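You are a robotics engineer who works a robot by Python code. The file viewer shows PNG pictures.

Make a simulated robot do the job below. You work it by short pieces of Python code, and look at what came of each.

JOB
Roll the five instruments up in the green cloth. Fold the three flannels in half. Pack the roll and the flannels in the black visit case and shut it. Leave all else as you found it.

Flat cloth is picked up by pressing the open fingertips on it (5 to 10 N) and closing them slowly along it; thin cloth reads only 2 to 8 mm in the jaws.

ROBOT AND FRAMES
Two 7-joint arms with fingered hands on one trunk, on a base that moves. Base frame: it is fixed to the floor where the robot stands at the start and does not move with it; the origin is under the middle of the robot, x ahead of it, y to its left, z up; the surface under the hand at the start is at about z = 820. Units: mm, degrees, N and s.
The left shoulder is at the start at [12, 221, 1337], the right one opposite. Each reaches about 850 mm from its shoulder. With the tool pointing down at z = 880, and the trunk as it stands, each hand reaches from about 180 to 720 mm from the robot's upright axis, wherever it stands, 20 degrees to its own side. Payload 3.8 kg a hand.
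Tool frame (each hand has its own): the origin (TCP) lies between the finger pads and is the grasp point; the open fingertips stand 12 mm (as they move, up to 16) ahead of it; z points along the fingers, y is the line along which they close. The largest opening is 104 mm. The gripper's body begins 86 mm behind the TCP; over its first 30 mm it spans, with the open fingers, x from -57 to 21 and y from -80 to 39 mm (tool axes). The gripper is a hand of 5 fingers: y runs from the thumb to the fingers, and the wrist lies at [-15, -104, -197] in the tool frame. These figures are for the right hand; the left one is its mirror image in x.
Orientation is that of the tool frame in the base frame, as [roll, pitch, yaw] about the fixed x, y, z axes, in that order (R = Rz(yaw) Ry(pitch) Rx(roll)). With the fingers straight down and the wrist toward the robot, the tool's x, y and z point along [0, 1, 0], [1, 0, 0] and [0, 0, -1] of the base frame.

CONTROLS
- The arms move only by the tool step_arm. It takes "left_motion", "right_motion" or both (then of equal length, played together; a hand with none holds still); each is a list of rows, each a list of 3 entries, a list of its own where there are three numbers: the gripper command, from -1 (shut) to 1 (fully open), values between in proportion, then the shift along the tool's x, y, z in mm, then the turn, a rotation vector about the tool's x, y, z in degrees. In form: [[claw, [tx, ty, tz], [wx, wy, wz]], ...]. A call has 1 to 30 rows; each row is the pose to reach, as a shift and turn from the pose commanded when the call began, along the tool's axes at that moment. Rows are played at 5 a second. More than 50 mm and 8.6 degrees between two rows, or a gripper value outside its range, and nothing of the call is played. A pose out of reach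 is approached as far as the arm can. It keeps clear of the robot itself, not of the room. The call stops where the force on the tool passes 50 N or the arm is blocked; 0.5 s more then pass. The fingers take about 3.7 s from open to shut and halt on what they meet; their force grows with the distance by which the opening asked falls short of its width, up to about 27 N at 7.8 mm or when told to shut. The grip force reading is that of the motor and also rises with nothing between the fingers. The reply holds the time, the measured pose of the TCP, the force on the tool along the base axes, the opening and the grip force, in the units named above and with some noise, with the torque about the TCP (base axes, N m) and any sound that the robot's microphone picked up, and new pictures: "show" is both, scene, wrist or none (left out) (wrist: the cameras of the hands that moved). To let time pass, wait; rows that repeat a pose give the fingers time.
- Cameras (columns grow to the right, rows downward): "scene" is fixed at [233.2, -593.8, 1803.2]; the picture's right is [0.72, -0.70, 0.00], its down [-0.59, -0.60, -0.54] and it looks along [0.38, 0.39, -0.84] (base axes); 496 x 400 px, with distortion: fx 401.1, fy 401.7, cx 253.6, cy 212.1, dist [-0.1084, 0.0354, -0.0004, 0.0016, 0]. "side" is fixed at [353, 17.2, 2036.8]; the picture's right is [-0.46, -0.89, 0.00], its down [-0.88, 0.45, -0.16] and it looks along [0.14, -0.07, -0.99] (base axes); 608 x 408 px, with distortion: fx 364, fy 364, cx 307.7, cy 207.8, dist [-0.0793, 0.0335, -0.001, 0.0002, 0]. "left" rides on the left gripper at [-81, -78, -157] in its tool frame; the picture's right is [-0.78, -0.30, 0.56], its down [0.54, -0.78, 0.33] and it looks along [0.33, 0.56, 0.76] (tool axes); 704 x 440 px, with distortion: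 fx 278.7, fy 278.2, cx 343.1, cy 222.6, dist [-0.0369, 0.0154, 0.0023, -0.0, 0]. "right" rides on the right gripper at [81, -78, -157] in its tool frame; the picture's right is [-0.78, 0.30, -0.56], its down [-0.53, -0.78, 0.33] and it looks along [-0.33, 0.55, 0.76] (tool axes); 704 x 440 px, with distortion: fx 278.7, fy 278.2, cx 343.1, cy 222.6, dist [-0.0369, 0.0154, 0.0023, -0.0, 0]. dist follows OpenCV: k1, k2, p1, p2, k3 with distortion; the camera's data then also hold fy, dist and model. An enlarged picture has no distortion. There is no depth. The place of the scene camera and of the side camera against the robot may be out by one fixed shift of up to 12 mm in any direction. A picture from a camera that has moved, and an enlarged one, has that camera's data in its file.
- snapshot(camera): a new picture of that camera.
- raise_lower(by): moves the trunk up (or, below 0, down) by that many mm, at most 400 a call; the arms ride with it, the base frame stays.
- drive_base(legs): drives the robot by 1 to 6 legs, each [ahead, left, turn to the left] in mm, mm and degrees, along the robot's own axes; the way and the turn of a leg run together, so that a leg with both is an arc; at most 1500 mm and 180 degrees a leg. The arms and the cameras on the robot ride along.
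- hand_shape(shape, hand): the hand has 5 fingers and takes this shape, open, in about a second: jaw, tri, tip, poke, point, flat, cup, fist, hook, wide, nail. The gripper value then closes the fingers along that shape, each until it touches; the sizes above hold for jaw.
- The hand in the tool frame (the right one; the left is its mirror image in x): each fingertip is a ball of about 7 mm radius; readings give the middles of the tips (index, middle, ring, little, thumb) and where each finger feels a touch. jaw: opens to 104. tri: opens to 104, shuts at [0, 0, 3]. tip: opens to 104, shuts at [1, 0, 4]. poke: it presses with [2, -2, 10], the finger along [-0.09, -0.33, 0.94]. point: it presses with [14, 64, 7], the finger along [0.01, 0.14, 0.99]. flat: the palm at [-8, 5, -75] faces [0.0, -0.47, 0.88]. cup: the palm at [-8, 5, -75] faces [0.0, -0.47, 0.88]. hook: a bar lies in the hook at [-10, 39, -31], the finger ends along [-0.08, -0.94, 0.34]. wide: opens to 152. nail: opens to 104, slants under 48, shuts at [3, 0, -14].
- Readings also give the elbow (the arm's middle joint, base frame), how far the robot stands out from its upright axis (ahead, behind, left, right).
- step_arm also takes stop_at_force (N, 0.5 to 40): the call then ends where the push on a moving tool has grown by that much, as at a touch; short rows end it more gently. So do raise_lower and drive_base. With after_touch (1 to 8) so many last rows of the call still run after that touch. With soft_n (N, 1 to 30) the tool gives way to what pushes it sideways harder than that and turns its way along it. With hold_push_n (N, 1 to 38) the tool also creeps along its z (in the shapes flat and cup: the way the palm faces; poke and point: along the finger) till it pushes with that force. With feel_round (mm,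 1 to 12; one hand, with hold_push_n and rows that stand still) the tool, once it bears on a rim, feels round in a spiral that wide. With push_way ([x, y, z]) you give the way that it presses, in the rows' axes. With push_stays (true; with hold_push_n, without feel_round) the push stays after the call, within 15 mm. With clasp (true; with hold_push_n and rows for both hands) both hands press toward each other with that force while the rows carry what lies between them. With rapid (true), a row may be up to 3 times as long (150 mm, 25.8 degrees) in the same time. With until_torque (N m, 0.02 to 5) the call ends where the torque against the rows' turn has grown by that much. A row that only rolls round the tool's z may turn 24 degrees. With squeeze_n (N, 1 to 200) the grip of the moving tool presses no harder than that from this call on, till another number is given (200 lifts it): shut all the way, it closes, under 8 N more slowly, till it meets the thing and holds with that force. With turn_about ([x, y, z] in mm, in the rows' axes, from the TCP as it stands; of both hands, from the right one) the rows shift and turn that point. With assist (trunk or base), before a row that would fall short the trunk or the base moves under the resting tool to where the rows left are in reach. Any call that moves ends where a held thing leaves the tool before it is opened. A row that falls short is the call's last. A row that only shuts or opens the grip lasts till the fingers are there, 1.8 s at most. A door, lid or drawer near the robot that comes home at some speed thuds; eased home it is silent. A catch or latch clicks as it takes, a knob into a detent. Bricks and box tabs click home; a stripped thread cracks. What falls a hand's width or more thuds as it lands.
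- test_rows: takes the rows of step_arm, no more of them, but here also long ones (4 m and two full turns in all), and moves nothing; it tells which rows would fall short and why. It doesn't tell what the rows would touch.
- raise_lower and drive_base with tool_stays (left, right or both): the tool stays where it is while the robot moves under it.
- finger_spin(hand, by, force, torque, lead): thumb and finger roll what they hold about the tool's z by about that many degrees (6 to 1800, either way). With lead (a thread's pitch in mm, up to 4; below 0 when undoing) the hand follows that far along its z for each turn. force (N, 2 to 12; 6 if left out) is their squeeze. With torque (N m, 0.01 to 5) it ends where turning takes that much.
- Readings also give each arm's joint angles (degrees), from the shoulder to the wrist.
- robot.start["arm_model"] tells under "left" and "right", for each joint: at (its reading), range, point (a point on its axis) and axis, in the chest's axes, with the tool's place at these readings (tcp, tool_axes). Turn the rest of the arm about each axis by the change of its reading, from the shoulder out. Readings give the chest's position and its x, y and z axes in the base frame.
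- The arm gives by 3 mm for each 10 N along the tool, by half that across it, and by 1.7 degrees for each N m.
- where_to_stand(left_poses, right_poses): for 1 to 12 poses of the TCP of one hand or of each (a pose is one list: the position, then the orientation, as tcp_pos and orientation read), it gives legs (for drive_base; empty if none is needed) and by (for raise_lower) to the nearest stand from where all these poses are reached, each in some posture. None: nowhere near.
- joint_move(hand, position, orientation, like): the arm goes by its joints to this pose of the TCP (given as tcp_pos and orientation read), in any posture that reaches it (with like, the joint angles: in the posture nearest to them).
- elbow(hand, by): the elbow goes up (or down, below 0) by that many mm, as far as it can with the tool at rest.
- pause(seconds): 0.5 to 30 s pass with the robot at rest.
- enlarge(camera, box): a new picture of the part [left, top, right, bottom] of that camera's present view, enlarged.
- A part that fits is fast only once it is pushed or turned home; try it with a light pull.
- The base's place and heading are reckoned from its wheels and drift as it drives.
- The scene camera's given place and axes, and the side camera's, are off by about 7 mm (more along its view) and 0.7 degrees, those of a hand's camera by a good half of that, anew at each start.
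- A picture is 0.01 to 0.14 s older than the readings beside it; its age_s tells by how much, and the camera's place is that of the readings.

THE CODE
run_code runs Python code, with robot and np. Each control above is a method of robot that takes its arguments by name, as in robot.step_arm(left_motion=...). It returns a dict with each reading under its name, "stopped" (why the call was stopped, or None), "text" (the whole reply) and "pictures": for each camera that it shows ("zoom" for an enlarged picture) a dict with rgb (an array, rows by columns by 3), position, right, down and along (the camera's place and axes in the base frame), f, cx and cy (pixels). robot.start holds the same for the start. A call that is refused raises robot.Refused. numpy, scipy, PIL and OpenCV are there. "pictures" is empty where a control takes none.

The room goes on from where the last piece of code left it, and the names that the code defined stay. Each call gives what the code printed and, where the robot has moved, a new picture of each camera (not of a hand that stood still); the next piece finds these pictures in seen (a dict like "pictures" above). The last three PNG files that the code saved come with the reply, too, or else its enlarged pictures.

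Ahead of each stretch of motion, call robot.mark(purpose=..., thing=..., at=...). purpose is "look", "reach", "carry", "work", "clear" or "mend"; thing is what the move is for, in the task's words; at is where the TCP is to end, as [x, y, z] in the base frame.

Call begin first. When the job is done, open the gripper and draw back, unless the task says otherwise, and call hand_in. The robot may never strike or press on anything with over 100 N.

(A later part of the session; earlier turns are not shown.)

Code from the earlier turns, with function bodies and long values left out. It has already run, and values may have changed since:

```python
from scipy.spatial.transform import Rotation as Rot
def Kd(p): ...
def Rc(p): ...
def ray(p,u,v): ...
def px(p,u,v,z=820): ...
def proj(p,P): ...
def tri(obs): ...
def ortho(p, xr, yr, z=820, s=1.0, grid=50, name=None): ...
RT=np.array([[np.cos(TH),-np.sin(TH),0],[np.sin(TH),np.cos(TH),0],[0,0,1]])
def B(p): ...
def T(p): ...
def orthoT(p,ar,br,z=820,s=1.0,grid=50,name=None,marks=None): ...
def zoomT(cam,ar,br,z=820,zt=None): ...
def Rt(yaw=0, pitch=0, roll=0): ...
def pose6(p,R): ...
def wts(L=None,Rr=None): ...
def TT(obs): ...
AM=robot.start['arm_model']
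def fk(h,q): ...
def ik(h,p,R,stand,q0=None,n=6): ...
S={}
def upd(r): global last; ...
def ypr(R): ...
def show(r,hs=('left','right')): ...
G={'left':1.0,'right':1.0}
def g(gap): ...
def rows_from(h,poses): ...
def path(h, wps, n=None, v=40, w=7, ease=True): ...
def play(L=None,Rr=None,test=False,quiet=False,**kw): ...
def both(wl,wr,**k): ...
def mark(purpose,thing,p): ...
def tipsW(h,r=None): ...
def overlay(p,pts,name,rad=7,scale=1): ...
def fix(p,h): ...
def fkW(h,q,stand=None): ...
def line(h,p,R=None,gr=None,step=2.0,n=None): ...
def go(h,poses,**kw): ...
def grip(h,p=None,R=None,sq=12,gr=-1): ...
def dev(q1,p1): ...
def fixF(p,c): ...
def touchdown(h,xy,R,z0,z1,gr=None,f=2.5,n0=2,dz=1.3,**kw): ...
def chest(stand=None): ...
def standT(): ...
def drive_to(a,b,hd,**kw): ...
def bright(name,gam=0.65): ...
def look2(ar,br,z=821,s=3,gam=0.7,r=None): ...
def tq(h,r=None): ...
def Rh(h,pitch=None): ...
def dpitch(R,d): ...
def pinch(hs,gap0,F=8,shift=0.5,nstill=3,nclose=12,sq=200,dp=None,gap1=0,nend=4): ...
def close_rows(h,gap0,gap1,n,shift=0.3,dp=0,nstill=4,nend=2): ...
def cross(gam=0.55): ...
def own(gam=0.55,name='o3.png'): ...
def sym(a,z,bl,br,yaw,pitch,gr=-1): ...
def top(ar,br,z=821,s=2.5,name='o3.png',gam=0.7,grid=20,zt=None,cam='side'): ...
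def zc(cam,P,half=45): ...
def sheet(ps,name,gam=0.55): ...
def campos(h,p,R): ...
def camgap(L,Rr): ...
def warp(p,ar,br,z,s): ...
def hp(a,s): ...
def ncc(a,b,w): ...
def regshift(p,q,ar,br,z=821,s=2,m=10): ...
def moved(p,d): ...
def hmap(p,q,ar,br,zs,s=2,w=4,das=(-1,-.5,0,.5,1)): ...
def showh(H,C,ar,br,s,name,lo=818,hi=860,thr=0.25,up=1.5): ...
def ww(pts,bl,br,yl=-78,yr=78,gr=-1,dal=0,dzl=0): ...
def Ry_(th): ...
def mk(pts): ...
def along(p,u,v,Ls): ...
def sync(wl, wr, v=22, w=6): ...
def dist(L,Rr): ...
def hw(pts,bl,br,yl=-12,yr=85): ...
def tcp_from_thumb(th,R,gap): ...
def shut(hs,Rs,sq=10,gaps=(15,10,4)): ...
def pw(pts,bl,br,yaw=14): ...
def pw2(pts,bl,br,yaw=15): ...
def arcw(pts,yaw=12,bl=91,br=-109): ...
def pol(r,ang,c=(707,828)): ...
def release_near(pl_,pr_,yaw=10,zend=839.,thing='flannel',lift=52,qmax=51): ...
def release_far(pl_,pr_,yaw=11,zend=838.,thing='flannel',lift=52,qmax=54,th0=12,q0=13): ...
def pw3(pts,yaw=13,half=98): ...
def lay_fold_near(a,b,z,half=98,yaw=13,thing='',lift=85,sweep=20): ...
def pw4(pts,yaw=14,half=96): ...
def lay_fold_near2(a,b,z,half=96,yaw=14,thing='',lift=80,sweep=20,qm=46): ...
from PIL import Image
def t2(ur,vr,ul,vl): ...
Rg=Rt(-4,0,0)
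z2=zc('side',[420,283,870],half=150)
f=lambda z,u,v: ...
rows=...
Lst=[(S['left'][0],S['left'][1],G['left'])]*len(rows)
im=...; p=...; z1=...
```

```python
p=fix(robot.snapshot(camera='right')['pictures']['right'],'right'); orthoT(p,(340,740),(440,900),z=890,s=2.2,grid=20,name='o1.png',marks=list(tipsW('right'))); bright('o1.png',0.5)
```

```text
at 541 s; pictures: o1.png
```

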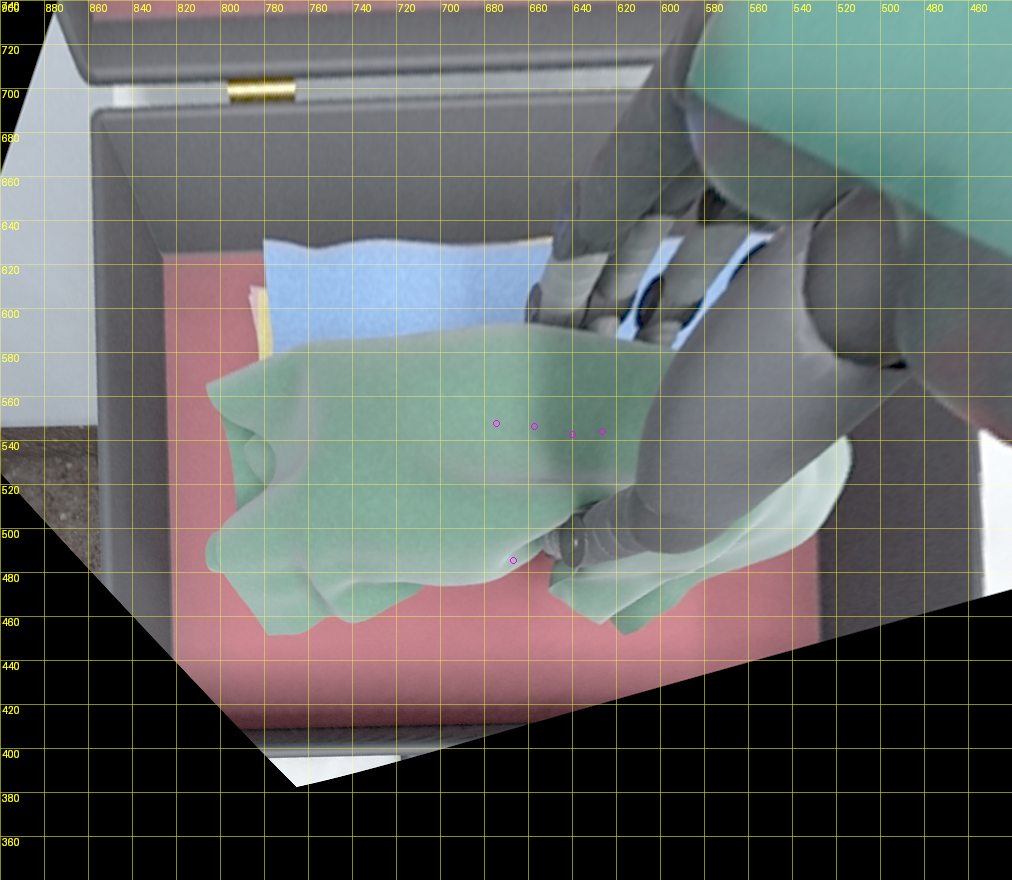

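```python
Rc3=Rt(3,0,0)
mark('carry','roll',[472,667,843])
rows=path('right',[([512,667,898],Rc3,-1),([499,667,880],Rc3,-1),([486,667,864],Rc3,-1),([476,667,851],Rc3,-1),([472,667,845],Rc3,-1)],v=9)
r=go('right',rows)
print(tq('right'))
z1=zc('scene',[480,660,850],half=170); im=(255*(z1['rgb']/255.)**0.55).astype(np.uint8); I=Image.fromarray(im); I.resize((int(I.width*2),int(I.height*2)),Image.BICUBIC).save('o2.png')
p=fix(robot.snapshot(camera='right')['pictures']['right'],'right'); im=(255*(p['rgb']/255.)**0.5).astype(np.uint8); Image.fromarray(im).resize((1408,880),Image.BICUBIC).save('o1.png')
```

```text
t 544.1 stopped None
  right [474.2 668.9 855.3] ypr [3.1 1.1 0.1] F [ 5.2  1.9 16.6] gap 36.0 gf 14.2 elb [ 299.  329. 1098.] q [ 68. -10. -92.  71.  27. -79.  86.]
  | right_touch: [[7.7, 24.2, 10.1], [-11.7, 24.6, 8.5], -, -, -]
  | right joints allow a turn about the tool's z of: [20.0, -110.0]
[-0.459 -0.15  -0.024]
at 545 s; pictures: scene, right, side, o2.png, o1.png
```

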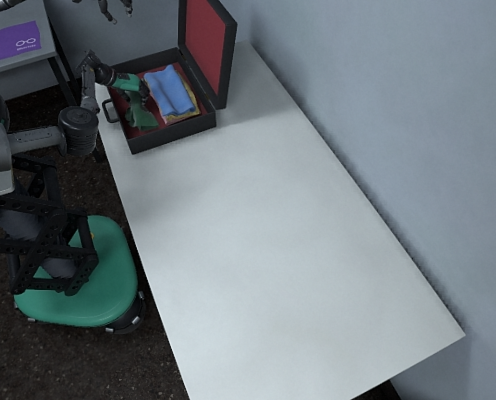

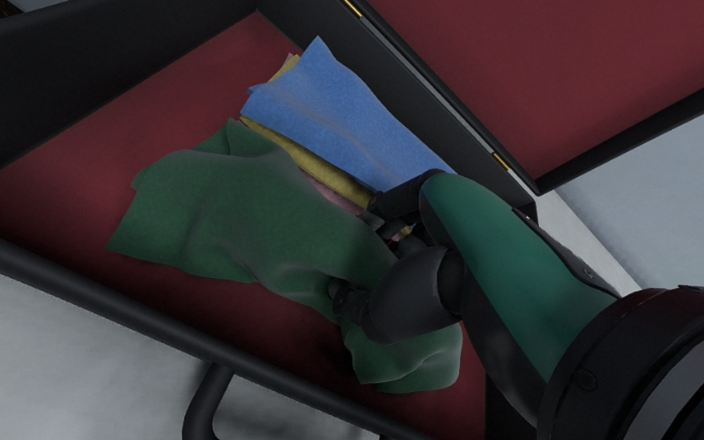

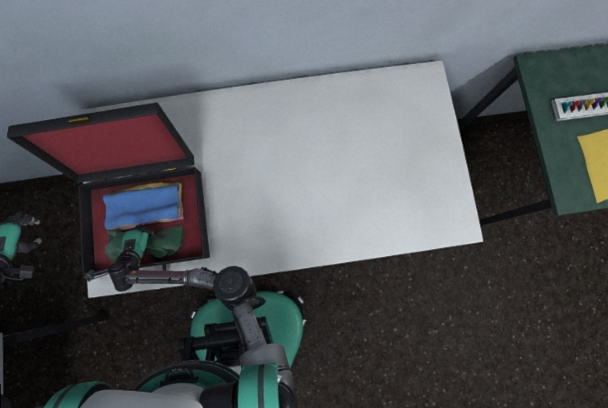

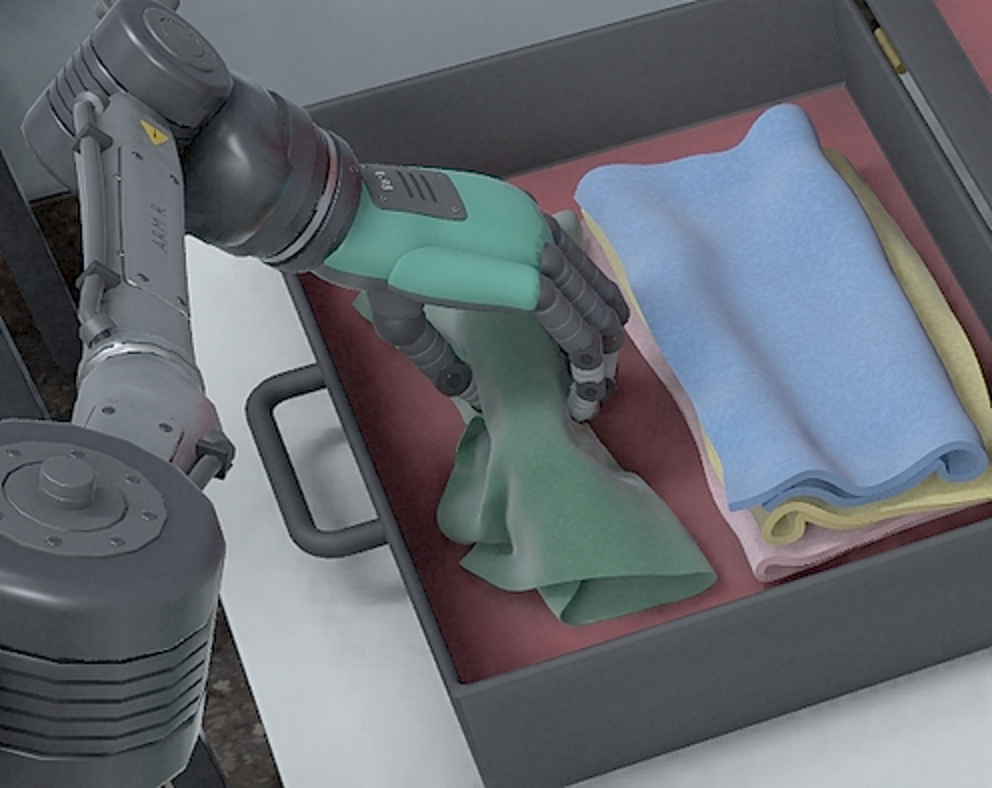

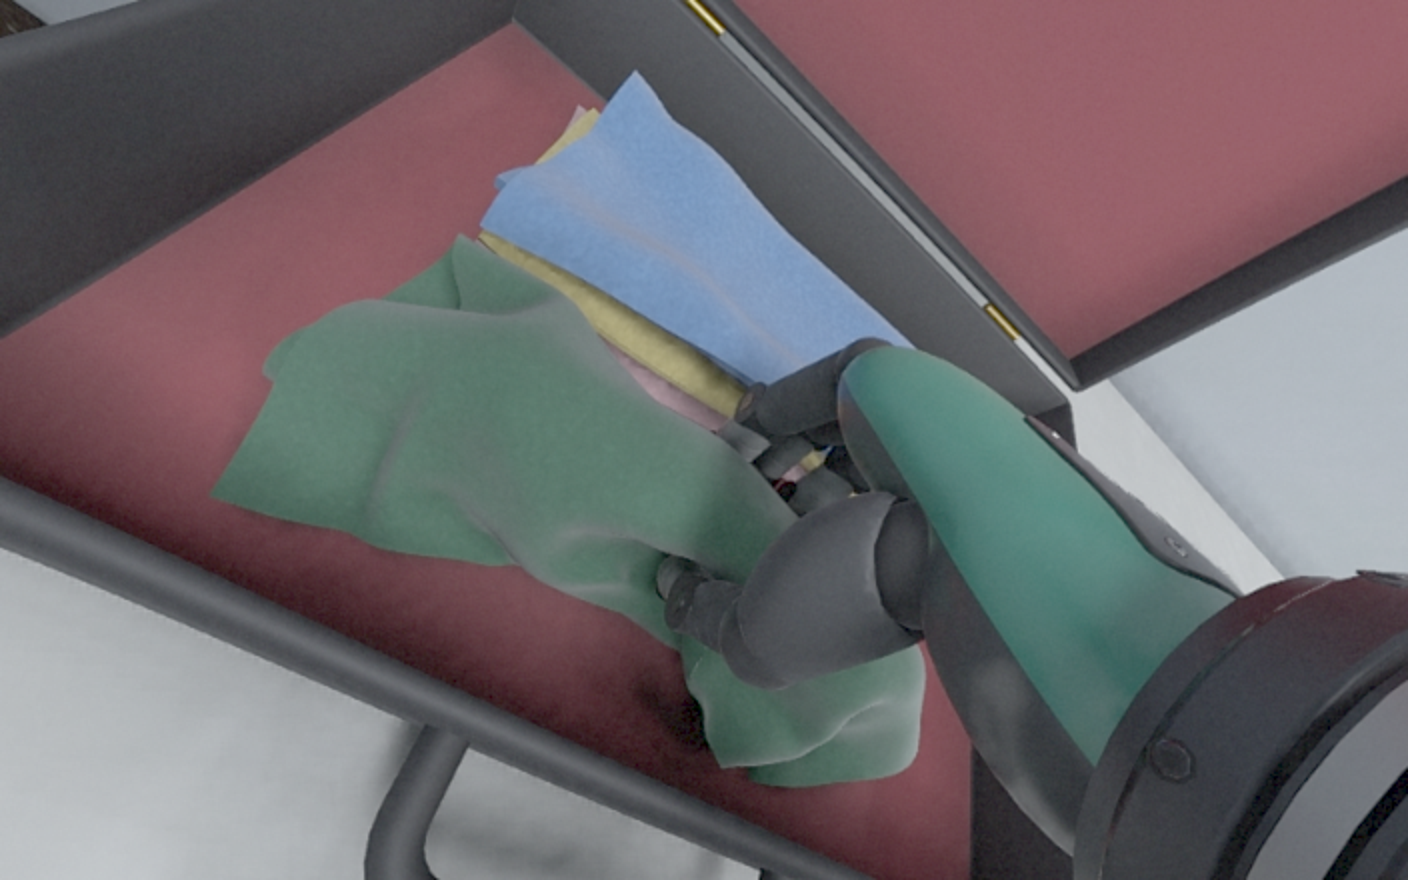

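```python
p0=S['right'][0].copy()
mark('clear','roll',p0+[6,0,12])
rows=[(p0+[0,0,4],Rc3,-1),(p0+[0,0,8],Rc3,-1)]+[(p0+[0.8*k,0,8+0.5*k],Rc3,g(q)) for k,q in enumerate((34,40,46,52,58,64,70,74))]
r=go('right',rows+[rows[-1]])
z1=zc('scene',[480,660,850],half=170); im=(255*(z1['rgb']/255.)**0.55).astype(np.uint8); I=Image.fromarray(im); I.resize((int(I.width*2),int(I.height*2)),Image.BICUBIC).save('o2.png')
p=fix(robot.snapshot(camera='right')['pictures']['right'],'right'); im=(255*(p['rgb']/255.)**0.5).astype(np.uint8); Image.fromarray(im).resize((1408,880),Image.BICUBIC).save('o1.png')
```

```text
t 549.5 stopped None
  right [476.  667.5 856.6] ypr [ 3.  -1.3  0.1] F [0.3 0.3 0.4] gap 72.2 gf 0.0 elb [ 300.  330. 1099.] q [ 69. -10. -91.  70.  30. -79.  83.]
  | right joints allow a turn about the tool's z of: [20.0, -110.0]
at 550 s; pictures: scene, right, side, o2.png, o1.png
```

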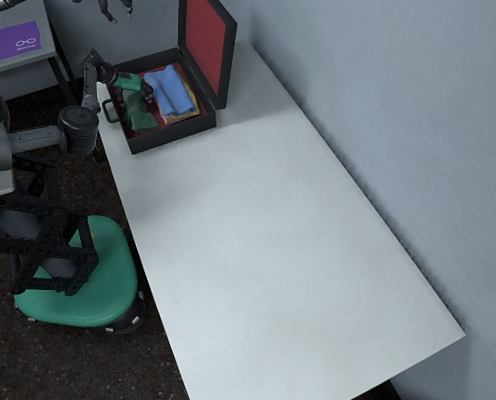

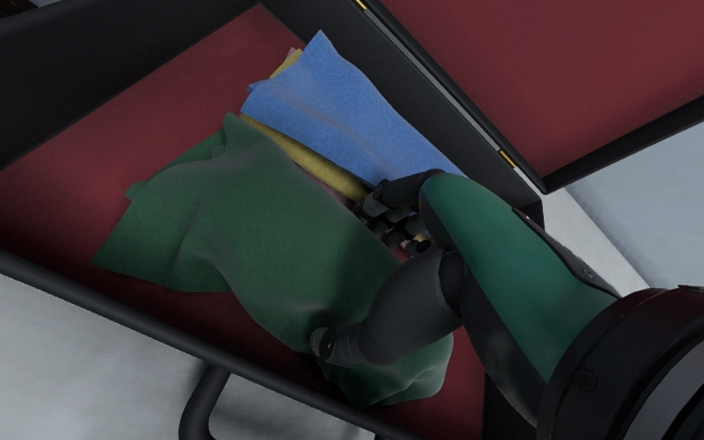

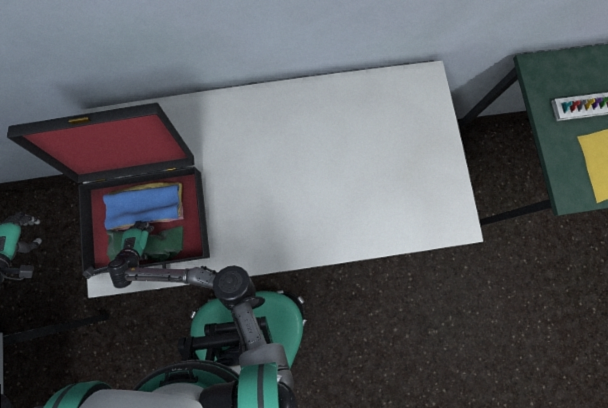

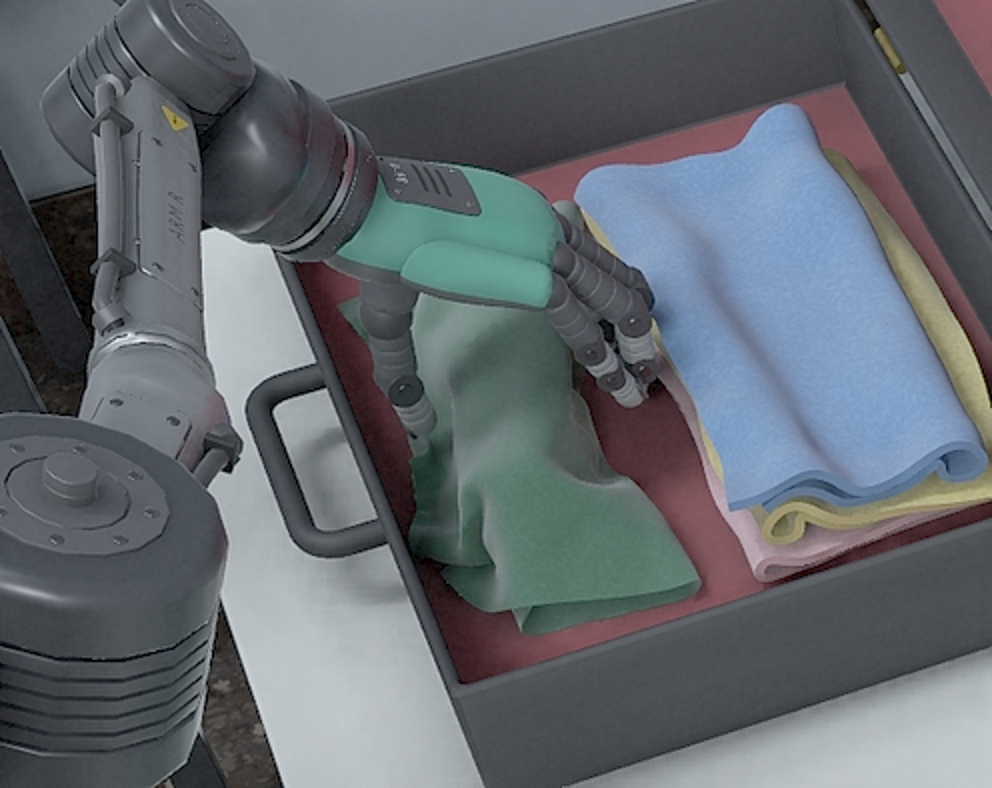

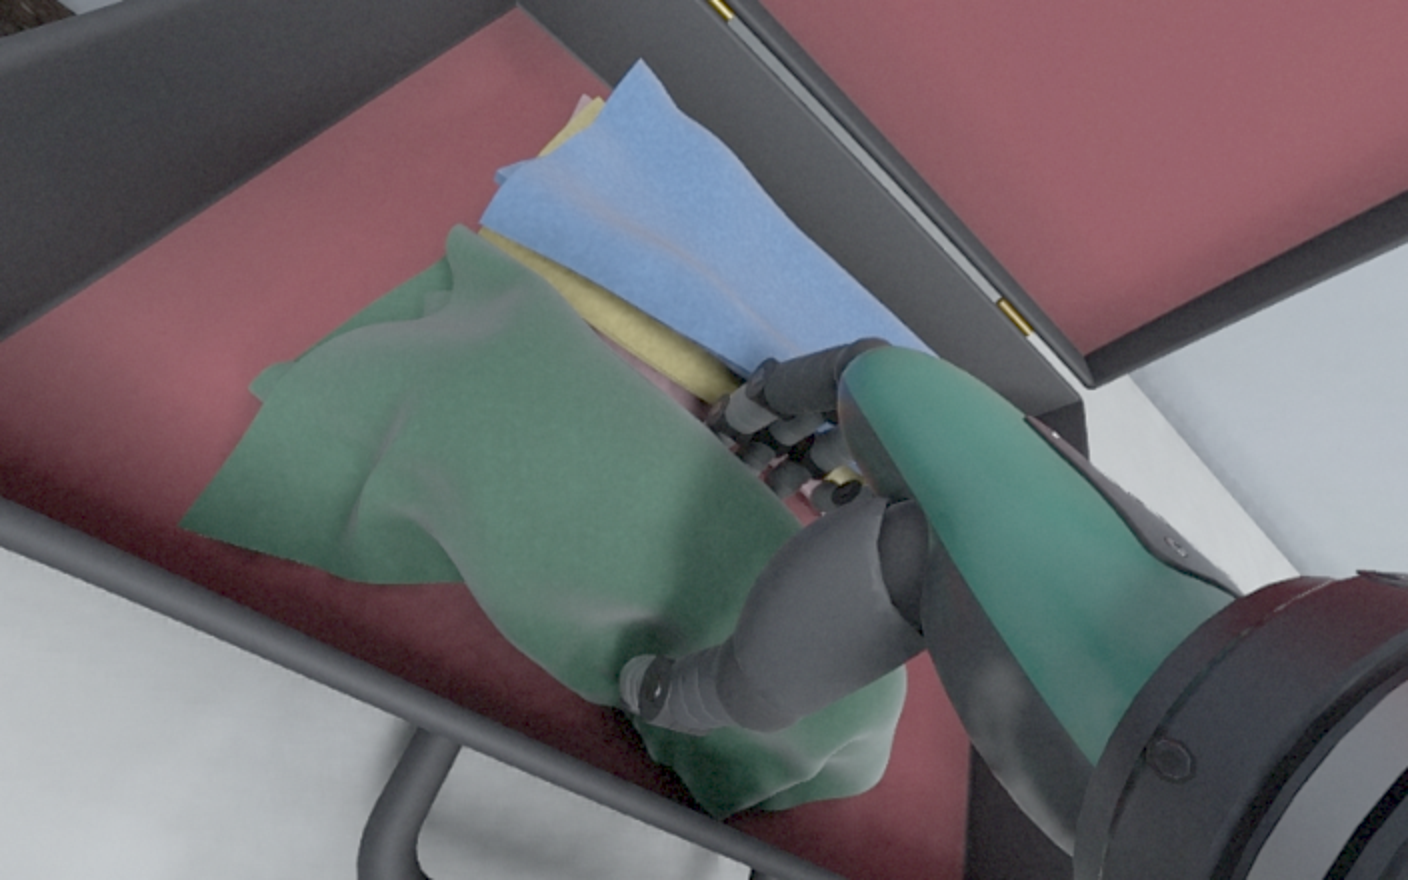

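```python
p0=S['right'][0].copy()
mark('clear','roll',[480,520,985])
rows=path('right',[(p0+[1,0,25],Rc3,g(78)),(p0+[3,-5,75],Rc3,g(78)),([482,590,975],Rt(2,0,0),g(70)),([480,500,990],Rt(0,0,0),g(60))],v=22)
r=go('right',rows)
top((340,740),(440,900),z=845,s=2.4,name='o3.png',zt=850,gam=0.55)
z1=zc('scene',[480,660,850],half=150); im=(255*(z1['rgb']/255.)**0.55).astype(np.uint8); I=Image.fromarray(im); I.resize((int(I.width*2.2),int(I.height*2.2)),Image.BICUBIC).save('o2.png')
z2=zc('left',[480,740,850],half=100); z3=zc('right',[470,590,850],half=110)
ims=[Image.fromarray((255*(z['rgb']/255.)**0.5).astype(np.uint8)) for z in (z2,z3)]
W=Image.new('RGB',(sum(i.width for i in ims),max(i.height for i in ims))); x=0
for i in ims: W.paste(i,(x,0)); x+=i.width
W.save('o1.png')
```

```text
t 553.0 stopped None
  right [479.8 500.3 990.2] ypr [-0.  -0.3 -0.4] F [-0.1  0.5  0.1] gap 60.3 gf 0.1 elb [ 317.  165. 1150.] q [ 78.  23. -80. 109.  41. -94.  81.]
  | right joints allow a turn about the tool's z of: [110.0, -220.0]
at 553 s; pictures: scene, right, side, o3.png, o2.png, o1.png
```

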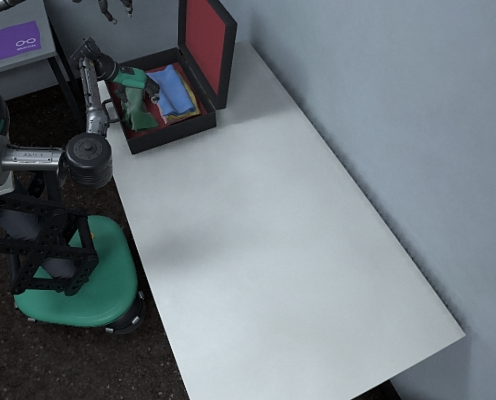

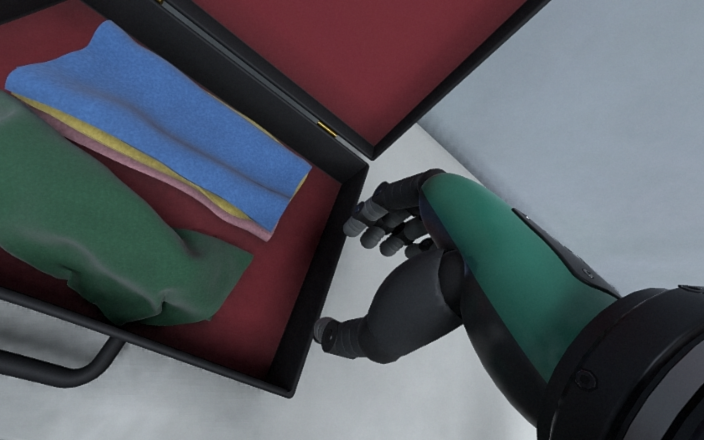

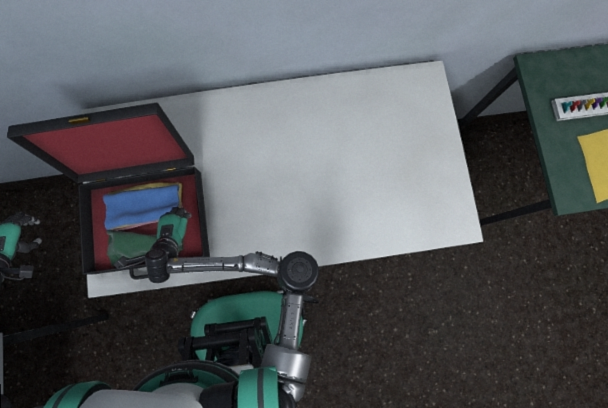

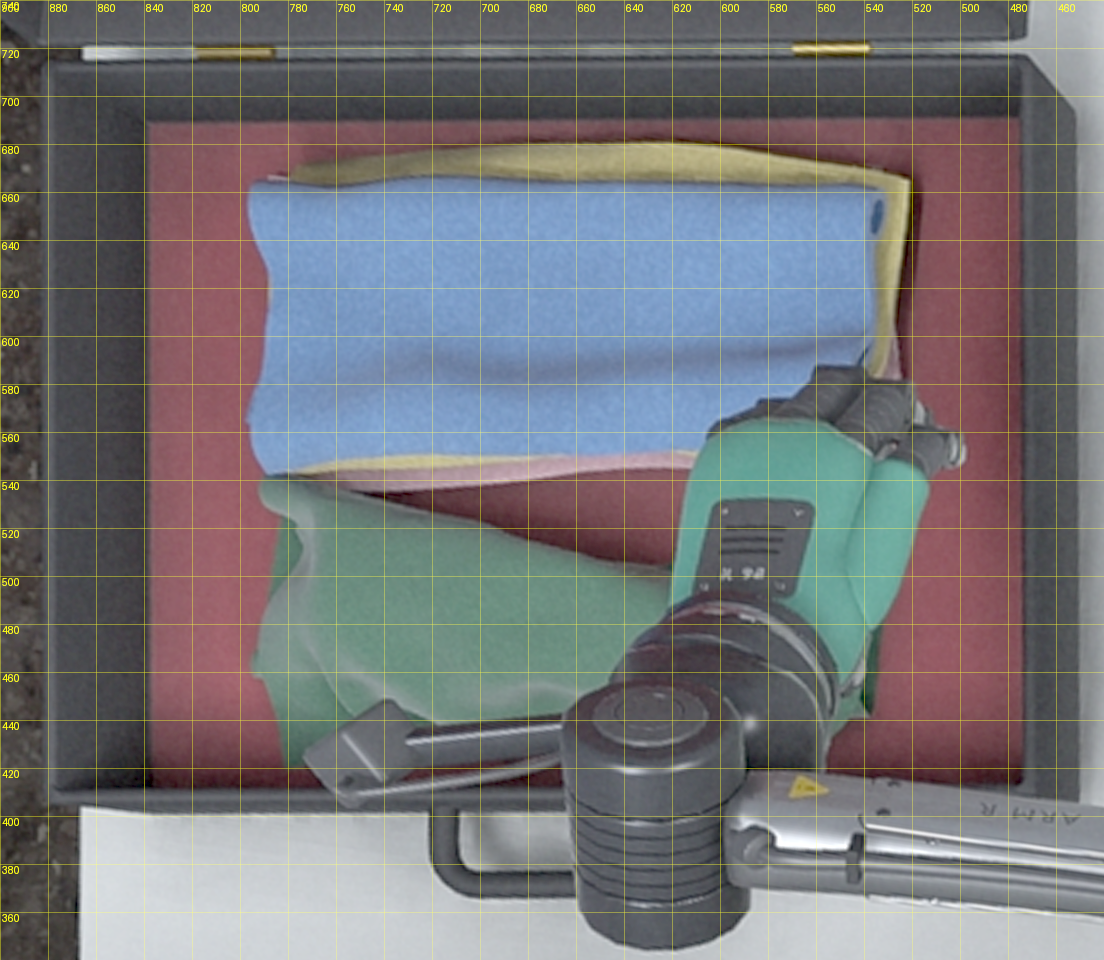

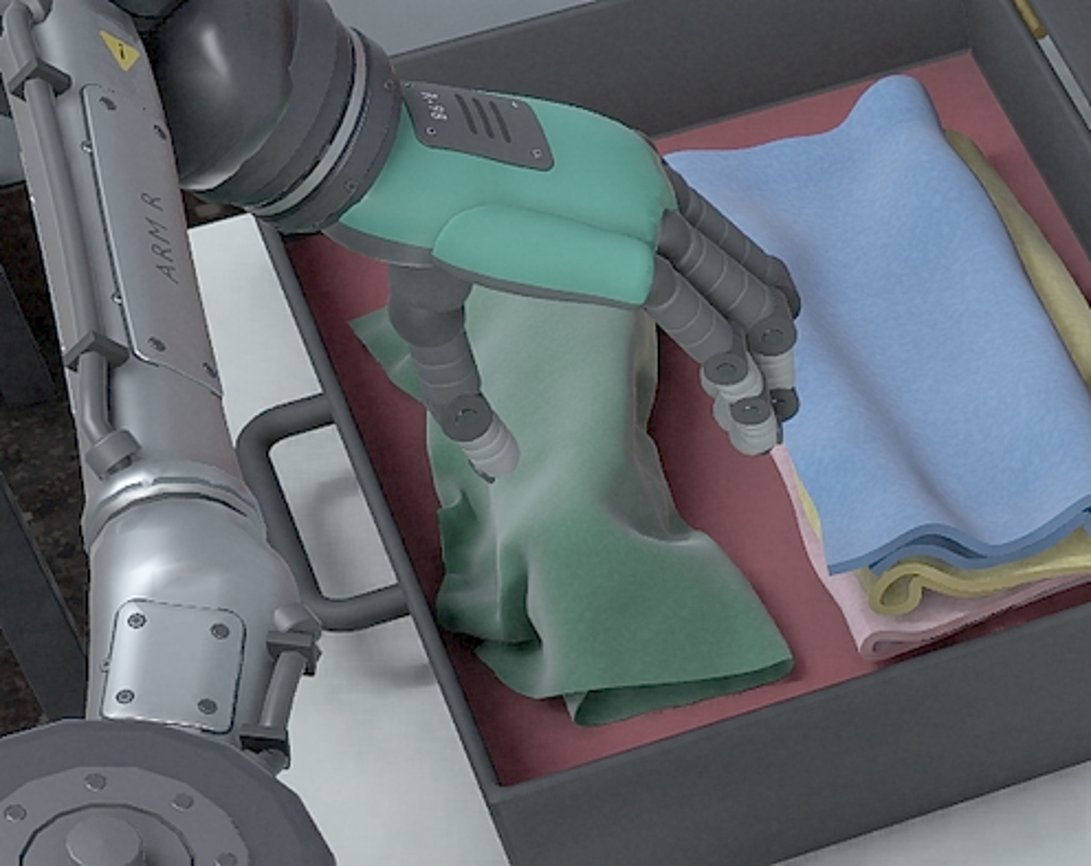

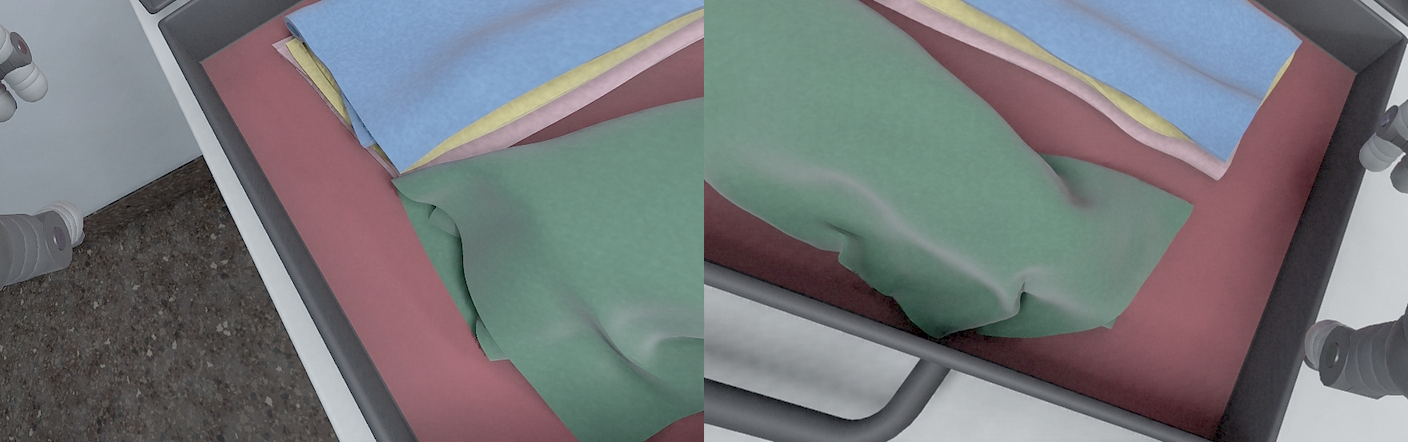

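```python
H=np.array([703.,891.])
def lidP(th,r=318,n=17,b=657):
    t=np.radians(th); return np.array([H[0]-r*np.cos(t)+n*np.sin(t),b,H[1]+r*np.sin(t)+n*np.cos(t)])
def arc_ik(st,d0,d1,ths=(100,85,70,55,40,25,10,0),h='left',roll=0):
    q=last[h+'_joint angles']; out=[]
    for th in ths:
        ph=90-th+d1+(d0-d1)*th/100
        e,q,el=ik(h,lidP(th),Rt(0,ph,roll),st,q0=q,n=1); out.append((th,round(ph),e,q,el))
    return out
print(np.array(AM['left']['range']).tolist())
for st in [(12,467,0,1224),(12,467,0,1320),(12,467,0,1380)]:
    for d0,d1 in [(15,-15),(22,-22)]:
        o=arc_ik(st,d0,d1); print(st,d0,d1,[(x[0],x[1],int(x[2]),int(x[3][3])) for x in o])
z1=robot.enlarge(camera='side',box=[45,95,115,145])['pictures']['zoom']; z1=fixF(z1,'side')
for nm,(u,v,z) in {'tab top L':(213,207,1210),'tab top R':(370,184,1210),'tab base near L':(240,241,1190),'tab base near R':(395,218,1190),'rim':(300,258,1190),'back':(300,163,1184)}.items():
    print(nm,T(px(z1,u,v,z)).round())
```

```text
[[-66.0, 170.0], [-23.0, 147.0], [-147.0, 147.0], [2.0, 144.0], [-164.0, 164.0], [-115.0, 115.0], [-172.0, 172.0]]
(12, 467, 0, 1224) 15 -15 [(100, 5, 7, 11), (85, 16, 72, 5), (70, 26, 153, 5), (55, 36, 236, 5), (40, 47, 315, 5), (25, 58, 31, 141), (10, 68, 0, 132), (0, 75, 0, 115)]
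(12, 467, 0, 1224) 22 -22 [(100, 12, 0, 37), (85, 20, 0, 84), (70, 29, 0, 113), (55, 37, 0, 136), (40, 46, 46, 141), (25, 54, 39, 141), (10, 62, 0, 136), (0, 68, 0, 121)]
(12, 467, 0, 1320) 15 -15 [(100, 5, 7, 11), (85, 16, 75, 5), (70, 26, 158, 5), (55, 36, 239, 5), (40, 47, 259, 5), (25, 58, 212, 5), (10, 68, 0, 110), (0, 75, 0, 89)]
(12, 467, 0, 1320) 22 -22 [(100, 12, 0, 35), (85, 20, 0, 84), (70, 29, 0, 111), (55, 37, 0, 131), (40, 46, 0, 139), (25, 54, 0, 133), (10, 62, 0, 115), (0, 68, 0, 97)]
(12, 467, 0, 1380) 15 -15 [(100, 5, 14, 11), (85, 16, 71, 5), (70, 26, 155, 5), (55, 36, 233, 5), (40, 47, 221, 5), (25, 58, 172, 5), (10, 68, 76, 70), (0, 75, 36, 47)]
(12, 467, 0, 1380) 22 -22 [(100, 12, 0, 23), (85, 20, 0, 80), (70, 29, 0, 107), (55, 37, 0, 124), (40, 46, 0, 129), (25, 54, 0, 120), (10, 62, 0, 99), (0, 68, 0, 78)]
tab top L [ 764.  673. 1210.]
tab top R [ 764.  625. 1210.]
tab base near L [ 762.  678. 1190.]
tab base near R [ 762.  629. 1190.]
rim [ 753.  660. 1190.]
back [ 789.  662. 1184.]
at 553 s; pictures: 985_zoom.png
```

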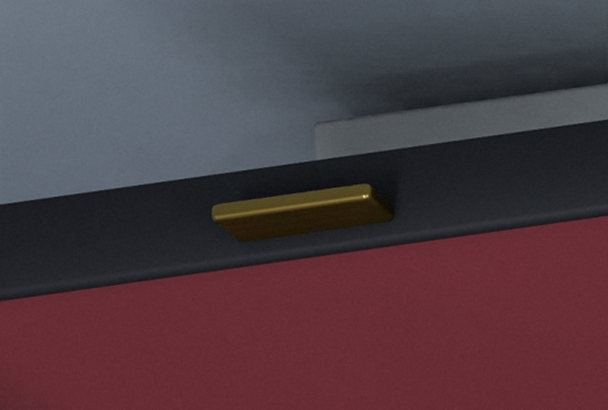

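```python
def lidP(th,r=317,n=12,b=652):
    t=np.radians(th); return np.array([H[0]-r*np.cos(t)+n*np.sin(t),b,H[1]+r*np.sin(t)+n*np.cos(t)])
def arc_ik(st,d0,d1,ths=(100,85,70,55,45,35,25,10,0),h='left',roll=0):
    out=[]
    for th in ths:
        ph=90-th+d1+(d0-d1)*th/100
        e,q,el=ik(h,lidP(th),Rt(0,ph,roll),st,q0=[40,40,-30,100,20,-60,20],n=1); out.append((th,round(ph),e,q,el))
    return out
for st in [(45,467,0,1340),(60,467,0,1340),(75,467,0,1340),(60,467,0,1380),(75,467,0,1380),(90,400,0,1360),(90,540,0,1360)]:
    o=arc_ik(st,6,-4); print(st,[(x[0],x[1],int(x[2]),int(x[3][3])) for x in o])
for x in arc_ik((70,467,0,1370),6,-4): print(x)
poses=[list(B(lidP(th)))+list(Rot.from_matrix(RT@Rt(0,90-th+2,0)).as_euler('xyz',degrees=True)) for th in (100,80,60,45,30,15,3)]
r=robot.where_to_stand(left_poses=[[float(v) for v in p] for p in poses]); print(r['text'][:400])
```

```text
(45, 467, 0, 1340) [(100, -4, 5, 11), (85, 10, 0, 84), (70, 23, 0, 116), (55, 36, 0, 136), (45, 46, 0, 140), (35, 54, 0, 136), (25, 64, 0, 125), (10, 77, 0, 97), (0, 86, 0, 70)]
(60, 467, 0, 1340) [(100, -4, 0, 30), (85, 10, 0, 89), (70, 23, 0, 120), (55, 36, 0, 139), (45, 46, 8, 141), (35, 54, 0, 138), (25, 64, 0, 126), (10, 77, 0, 98), (0, 86, 0, 71)]
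(75, 467, 0, 1340) [(100, -4, 0, 42), (85, 10, 0, 93), (70, 23, 0, 123), (55, 36, 4, 141), (45, 46, 19, 141), (35, 54, 0, 140), (25, 64, 0, 127), (10, 77, 0, 99), (0, 86, 0, 72)]
(60, 467, 0, 1380) [(100, -4, 0, 23), (85, 10, 0, 87), (70, 23, 0, 117), (55, 36, 0, 134), (45, 46, 0, 136), (35, 54, 0, 130), (25, 64, 0, 117), (10, 77, 0, 86), (0, 86, 0, 53)]
(75, 467, 0, 1380) [(100, -4, 0, 39), (85, 10, 0, 91), (70, 23, 0, 120), (55, 36, 0, 137), (45, 46, 0, 138), (35, 54, 0, 132), (25, 64, 0, 118), (10, 77, 0, 87), (0, 86, 0, 54)]
(90, 400, 0, 1360) [(100, -4, 0, 49), (85, 10, 0, 96), (70, 23, 0, 125), (55, 36, 3, 141), (45, 46, 10, 141), (35, 54, 0, 137), (25, 64, 0, 123), (10, 77, 0, 93), (0, 86, 0, 64)]
(90, 540, 0, 1360) [(100, -4, 0, 46), (85, 10, 0, 94), (70, 23, 0, 122), (55, 36, 0, 139), (45, 46, 0, 141), (35, 54, 0, 134), (25, 64, 0, 121), (10, 77, 0, 91), (0, 86, 0, 62)]
(100, -4, np.float64(0.0), array([ 77.,   9., -34.,  36.,  30., -75.,  12.]), array([ 362.,  717., 1332.]))
(85, 10, np.float64(0.0), array([ 58.,  35., -44.,  90.,  35., -77.,  36.]), array([ 300.,  838., 1260.]))
(70, 23, np.float64(0.0), array([ 35.,  46., -35., 120.,  19., -73.,  48.]), array([ 219.,  886., 1211.]))
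(55, 36, np.float64(0.0), array([  6.,  53., -28., 137., -10., -62.,  62.]), array([ 120.,  912., 1186.]))
(45, 46, np.float64(0.0), array([ -7.,  60., -34., 139., -40., -58.,  85.]), array([  80.,  932., 1208.]))
(35, 54, np.float64(0.0), array([-17.,  58., -40., 133., -72., -59., 104.]), array([  48.,  927., 1202.]))
(25, 64, np.float64(0.0), array([-15.,  55., -51., 120., -94., -68., 121.]), array([  44.,  914., 1185.]))
(10, 77, np.float64(0.0), array([ -13.,   40.,  -56.,   90., -117.,  -82.,  140.]), array([  39.,  856., 1132.]))
(0, 86, np.float64(0.0), array([  -5.,   25.,  -60.,   59., -124.,  -97.,  153.]), array([  68.,  790., 1096.]))
legs: [[75.0, -225.0, 0.0], [0.0, 0.0, -30.0]]
by: 0.0
at 553 s; pictures: scene, side
```

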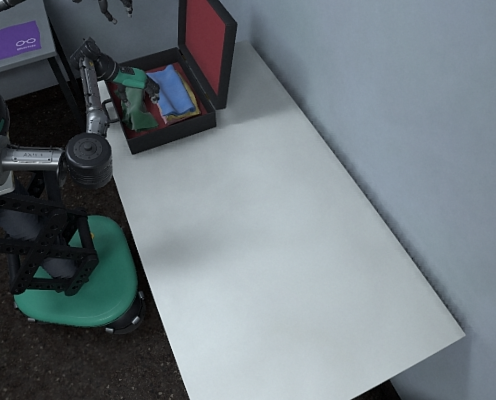

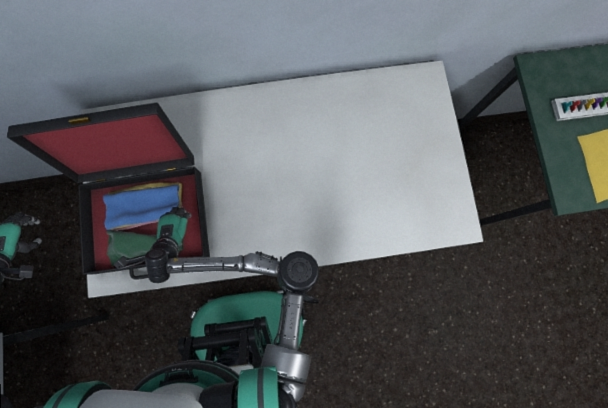

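```python
def emu(st,poses):
    c0,R0_=chest(None); c1,R1=chest(st); M=R0_@R1.T
    return [(c0+M@(p-c1),M@R,gr) for p,R,gr in poses]
def arc(th0,th1,d0,d1,step=5,gr=-1,**k):
    return [(lidP(th,**k),Rt(0,90-th+d1+(d0-d1)*th/100,0),gr) for th in np.arange(th0,th1-0.01,-step)]
def tst(st,d0,d1):
    A=arc(100,0,d0,d1)
    pre=[(np.array([640,760,1200.]),Rt(0,10,0),0),(np.array([740,655,1245.]),Rt(0,8,0),0),(lidP(100,r=340),Rt(0,d0-10+4,0),0)]
    rows=emu(st,pre+A)
    r=robot.test_rows(left_motion=rows_from('left',rows))
    print(st,d0,d1,[l for l in r['text'].split('\n') if 'fingertips at' not in l])
for st in [(60,467,0,1370),(75,467,0,1380),(80,350,0,1370),(80,300,0,1350),(100,280,0,1340),(100,250,0,1300),(110,200,0,1260)]:
    tst(st,7,-10)
```

```text
(60, 467, 0, 1370) 7 -10 ["left hand would fall short: row 22, 23, 24 (row 22: the arm would meet the robot's body; short by 16.0 mm and 2.0 degrees; the last pose is in reach with the trunk moved by -250.0 mm; with assist the robot looks for a place from which the rows are in reach)"]
(75, 467, 0, 1380) 7 -10 ["left hand would fall short: row 22, 23, 24 (row 22: the arm would meet the robot's body; short by 22.0 mm and 3.0 degrees; the last pose is in reach with the trunk moved by -250.0 mm; with assist the robot looks for a place from which the rows are in reach)"]
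(80, 350, 0, 1370) 7 -10 ['every row is in reach']
(80, 300, 0, 1350) 7 -10 ['every row is in reach']
(100, 280, 0, 1340) 7 -10 ['every row is in reach']
(100, 250, 0, 1300) 7 -10 ['every row is in reach']
(110, 200, 0, 1260) 7 -10 ['every row is in reach']
at 553 s; pictures: scene, side
```

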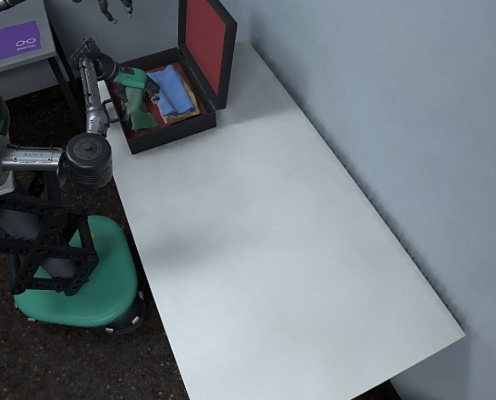

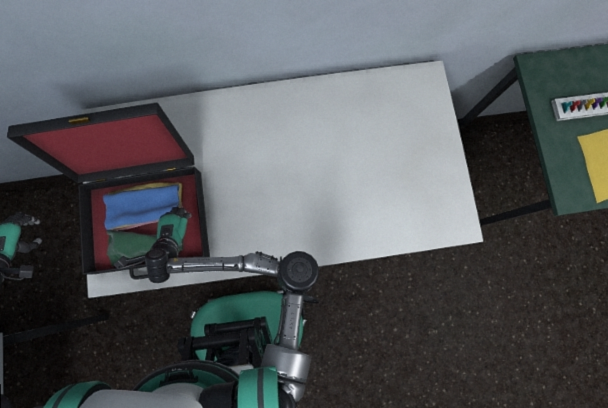

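```python
for st in [(100,255,0,1310),(100,255,0,1340),(110,230,0,1310)]:
    o=arc_ik(st,5,-8); print(st,[(x[0],x[1],int(x[2]),int(x[3][3])) for x in o])
for x in arc_ik((100,255,0,1320),5,-8): print(x)
for st in [(85,240,0,1320),(115,270,0,1320),(100,255,0,1320)]:
    tst(st,4,-5)
```

```text
(100, 255, 0, 1310) [(100, -5, 0, 37), (85, 8, 0, 88), (70, 21, 0, 117), (55, 34, 0, 135), (45, 43, 0, 139), (35, 52, 0, 136), (25, 60, 0, 126), (10, 73, 0, 101), (0, 82, 0, 77)]
(100, 255, 0, 1340) [(100, -5, 0, 35), (85, 8, 0, 88), (70, 21, 0, 116), (55, 34, 0, 133), (45, 43, 0, 136), (35, 52, 0, 131), (25, 60, 0, 120), (10, 73, 0, 93), (0, 82, 0, 66)]
(110, 230, 0, 1310) [(100, -5, 0, 37), (85, 8, 0, 88), (70, 21, 0, 116), (55, 34, 0, 133), (45, 43, 0, 137), (35, 52, 0, 133), (25, 60, 0, 123), (10, 73, 0, 98), (0, 82, 0, 74)]
(100, -5, np.float64(0.0), array([ 82.,  28., -28.,  36.,  39., -81.,  -8.]), array([ 377.,  603., 1303.]))
(85, 8, np.float64(0.0), array([ 54.,  56., -25.,  88.,  56., -76.,  12.]), array([ 268.,  711., 1236.]))
(70, 21, np.float64(0.0), array([  6.,  62.,  15., 117.,  53., -63.,  19.]), array([ 152.,  738., 1192.]))
(55, 34, np.float64(0.0), array([-22.,  36.,  38., 134.,  48., -51.,   4.]), array([  45.,  663., 1103.]))
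(45, 43, np.float64(0.0), array([-44.,  30.,  42., 138.,  52., -25.,  -3.]), array([ -45.,  638., 1132.]))
(35, 52, np.float64(0.0), array([-59.,  28.,  37., 134.,   7.,   5.,  38.]), array([ -92.,  629., 1175.]))
(25, 60, np.float64(0.0), array([ 13., 101., -85., 124., -86., -82., 157.]), array([ 110.,  769., 1344.]))
(10, 73, np.float64(0.0), array([-10.,  77., -67.,  98., -98., -97., 159.]), array([ 106.,  754., 1225.]))
(0, 82, np.float64(0.0), array([ -10.,   58.,  -62.,   74., -108., -102.,  167.]), array([  92.,  710., 1143.]))
(85, 240, 0, 1320) 4 -5 ['left hand would fall short: row 4 (row 4: the arm is stretched; short by 18.0 mm and 3.0 degrees; another posture of the arm reaches the last pose; with assist the robot looks for a place from which the rows are in reach)']
(115, 270, 0, 1320) 4 -5 ['every row is in reach']
(100, 255, 0, 1320) 4 -5 ['every row is in reach']
at 553 s; pictures: scene, side
```

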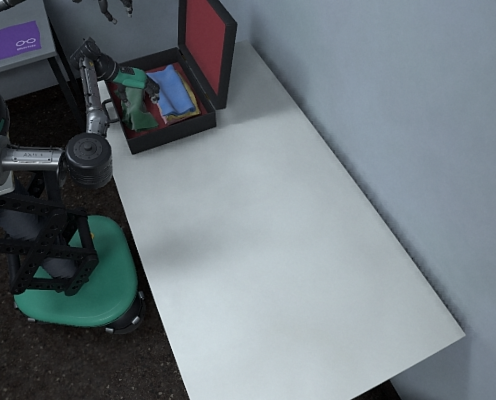

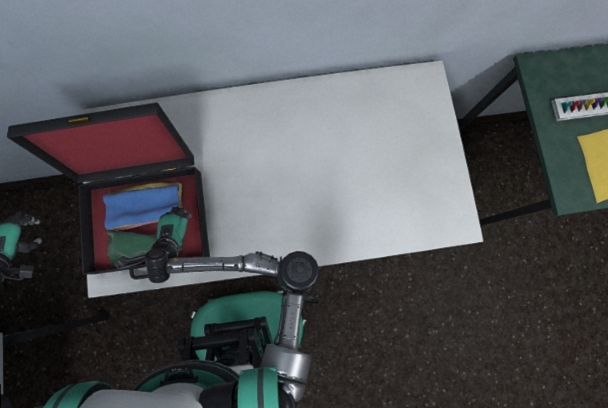

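```python
mark('reach','case lid',[630,680,1143])
r=upd(robot.raise_lower(by=105)); show(r)
if not r['stopped']:
    r=drive_to(110,250,0)
    top((340,740),(440,900),z=845,s=2.4,name='o3.png',zt=850,gam=0.55)
    z1=zc('scene',[520,660,850],half=170); im=(255*(z1['rgb']/255.)**0.55).astype(np.uint8); I=Image.fromarray(im); I.resize((int(I.width*2.2),int(I.height*2.2)),Image.BICUBIC).save('o2.png')
```

```text
t 554.8 stopped None
  left [ 528.6  898.9 1142.2] ypr [ 0.3 14.   0. ] F [-1.1  0.5 -0.2] gap 40.2 gf 0.2 elb [  69.  953. 1204.] q [  7.  63.   8. 107.  56. -61.  14.]
  right [ 480.1  499.8 1094.2] ypr [ 0.  -0.2  0. ] F [-0.   0.4  0.1] gap 60.3 gf 0.1 elb [ 265.  201. 1165.] q [  53.   14.  -58.  106.   21. -101.   62.]
t 557.2 stopped None
  left [ 627.9  679.5 1143.7] ypr [-0.2 14.1  0. ] F [-0.4  0.7 -0.3] gap 40.2 gf 0.2 elb [ 169.  737. 1205.] q [  7.  63.   8. 107.  56. -61.  14.]
  right [ 576.6  281.2 1095.8] ypr [-0.9 -0.  -0.3] F [-0.1  0.9 -0.1] gap 60.3 gf 0.0 elb [ 360.  -15. 1166.] q [  53.   14.  -59.  106.   21. -102.   62.]
stand [109.8 251.8  -0.4] chest [  84.  256. 1330.]
at 557 s; pictures: scene, right, left, side, o3.png, o2.png
```

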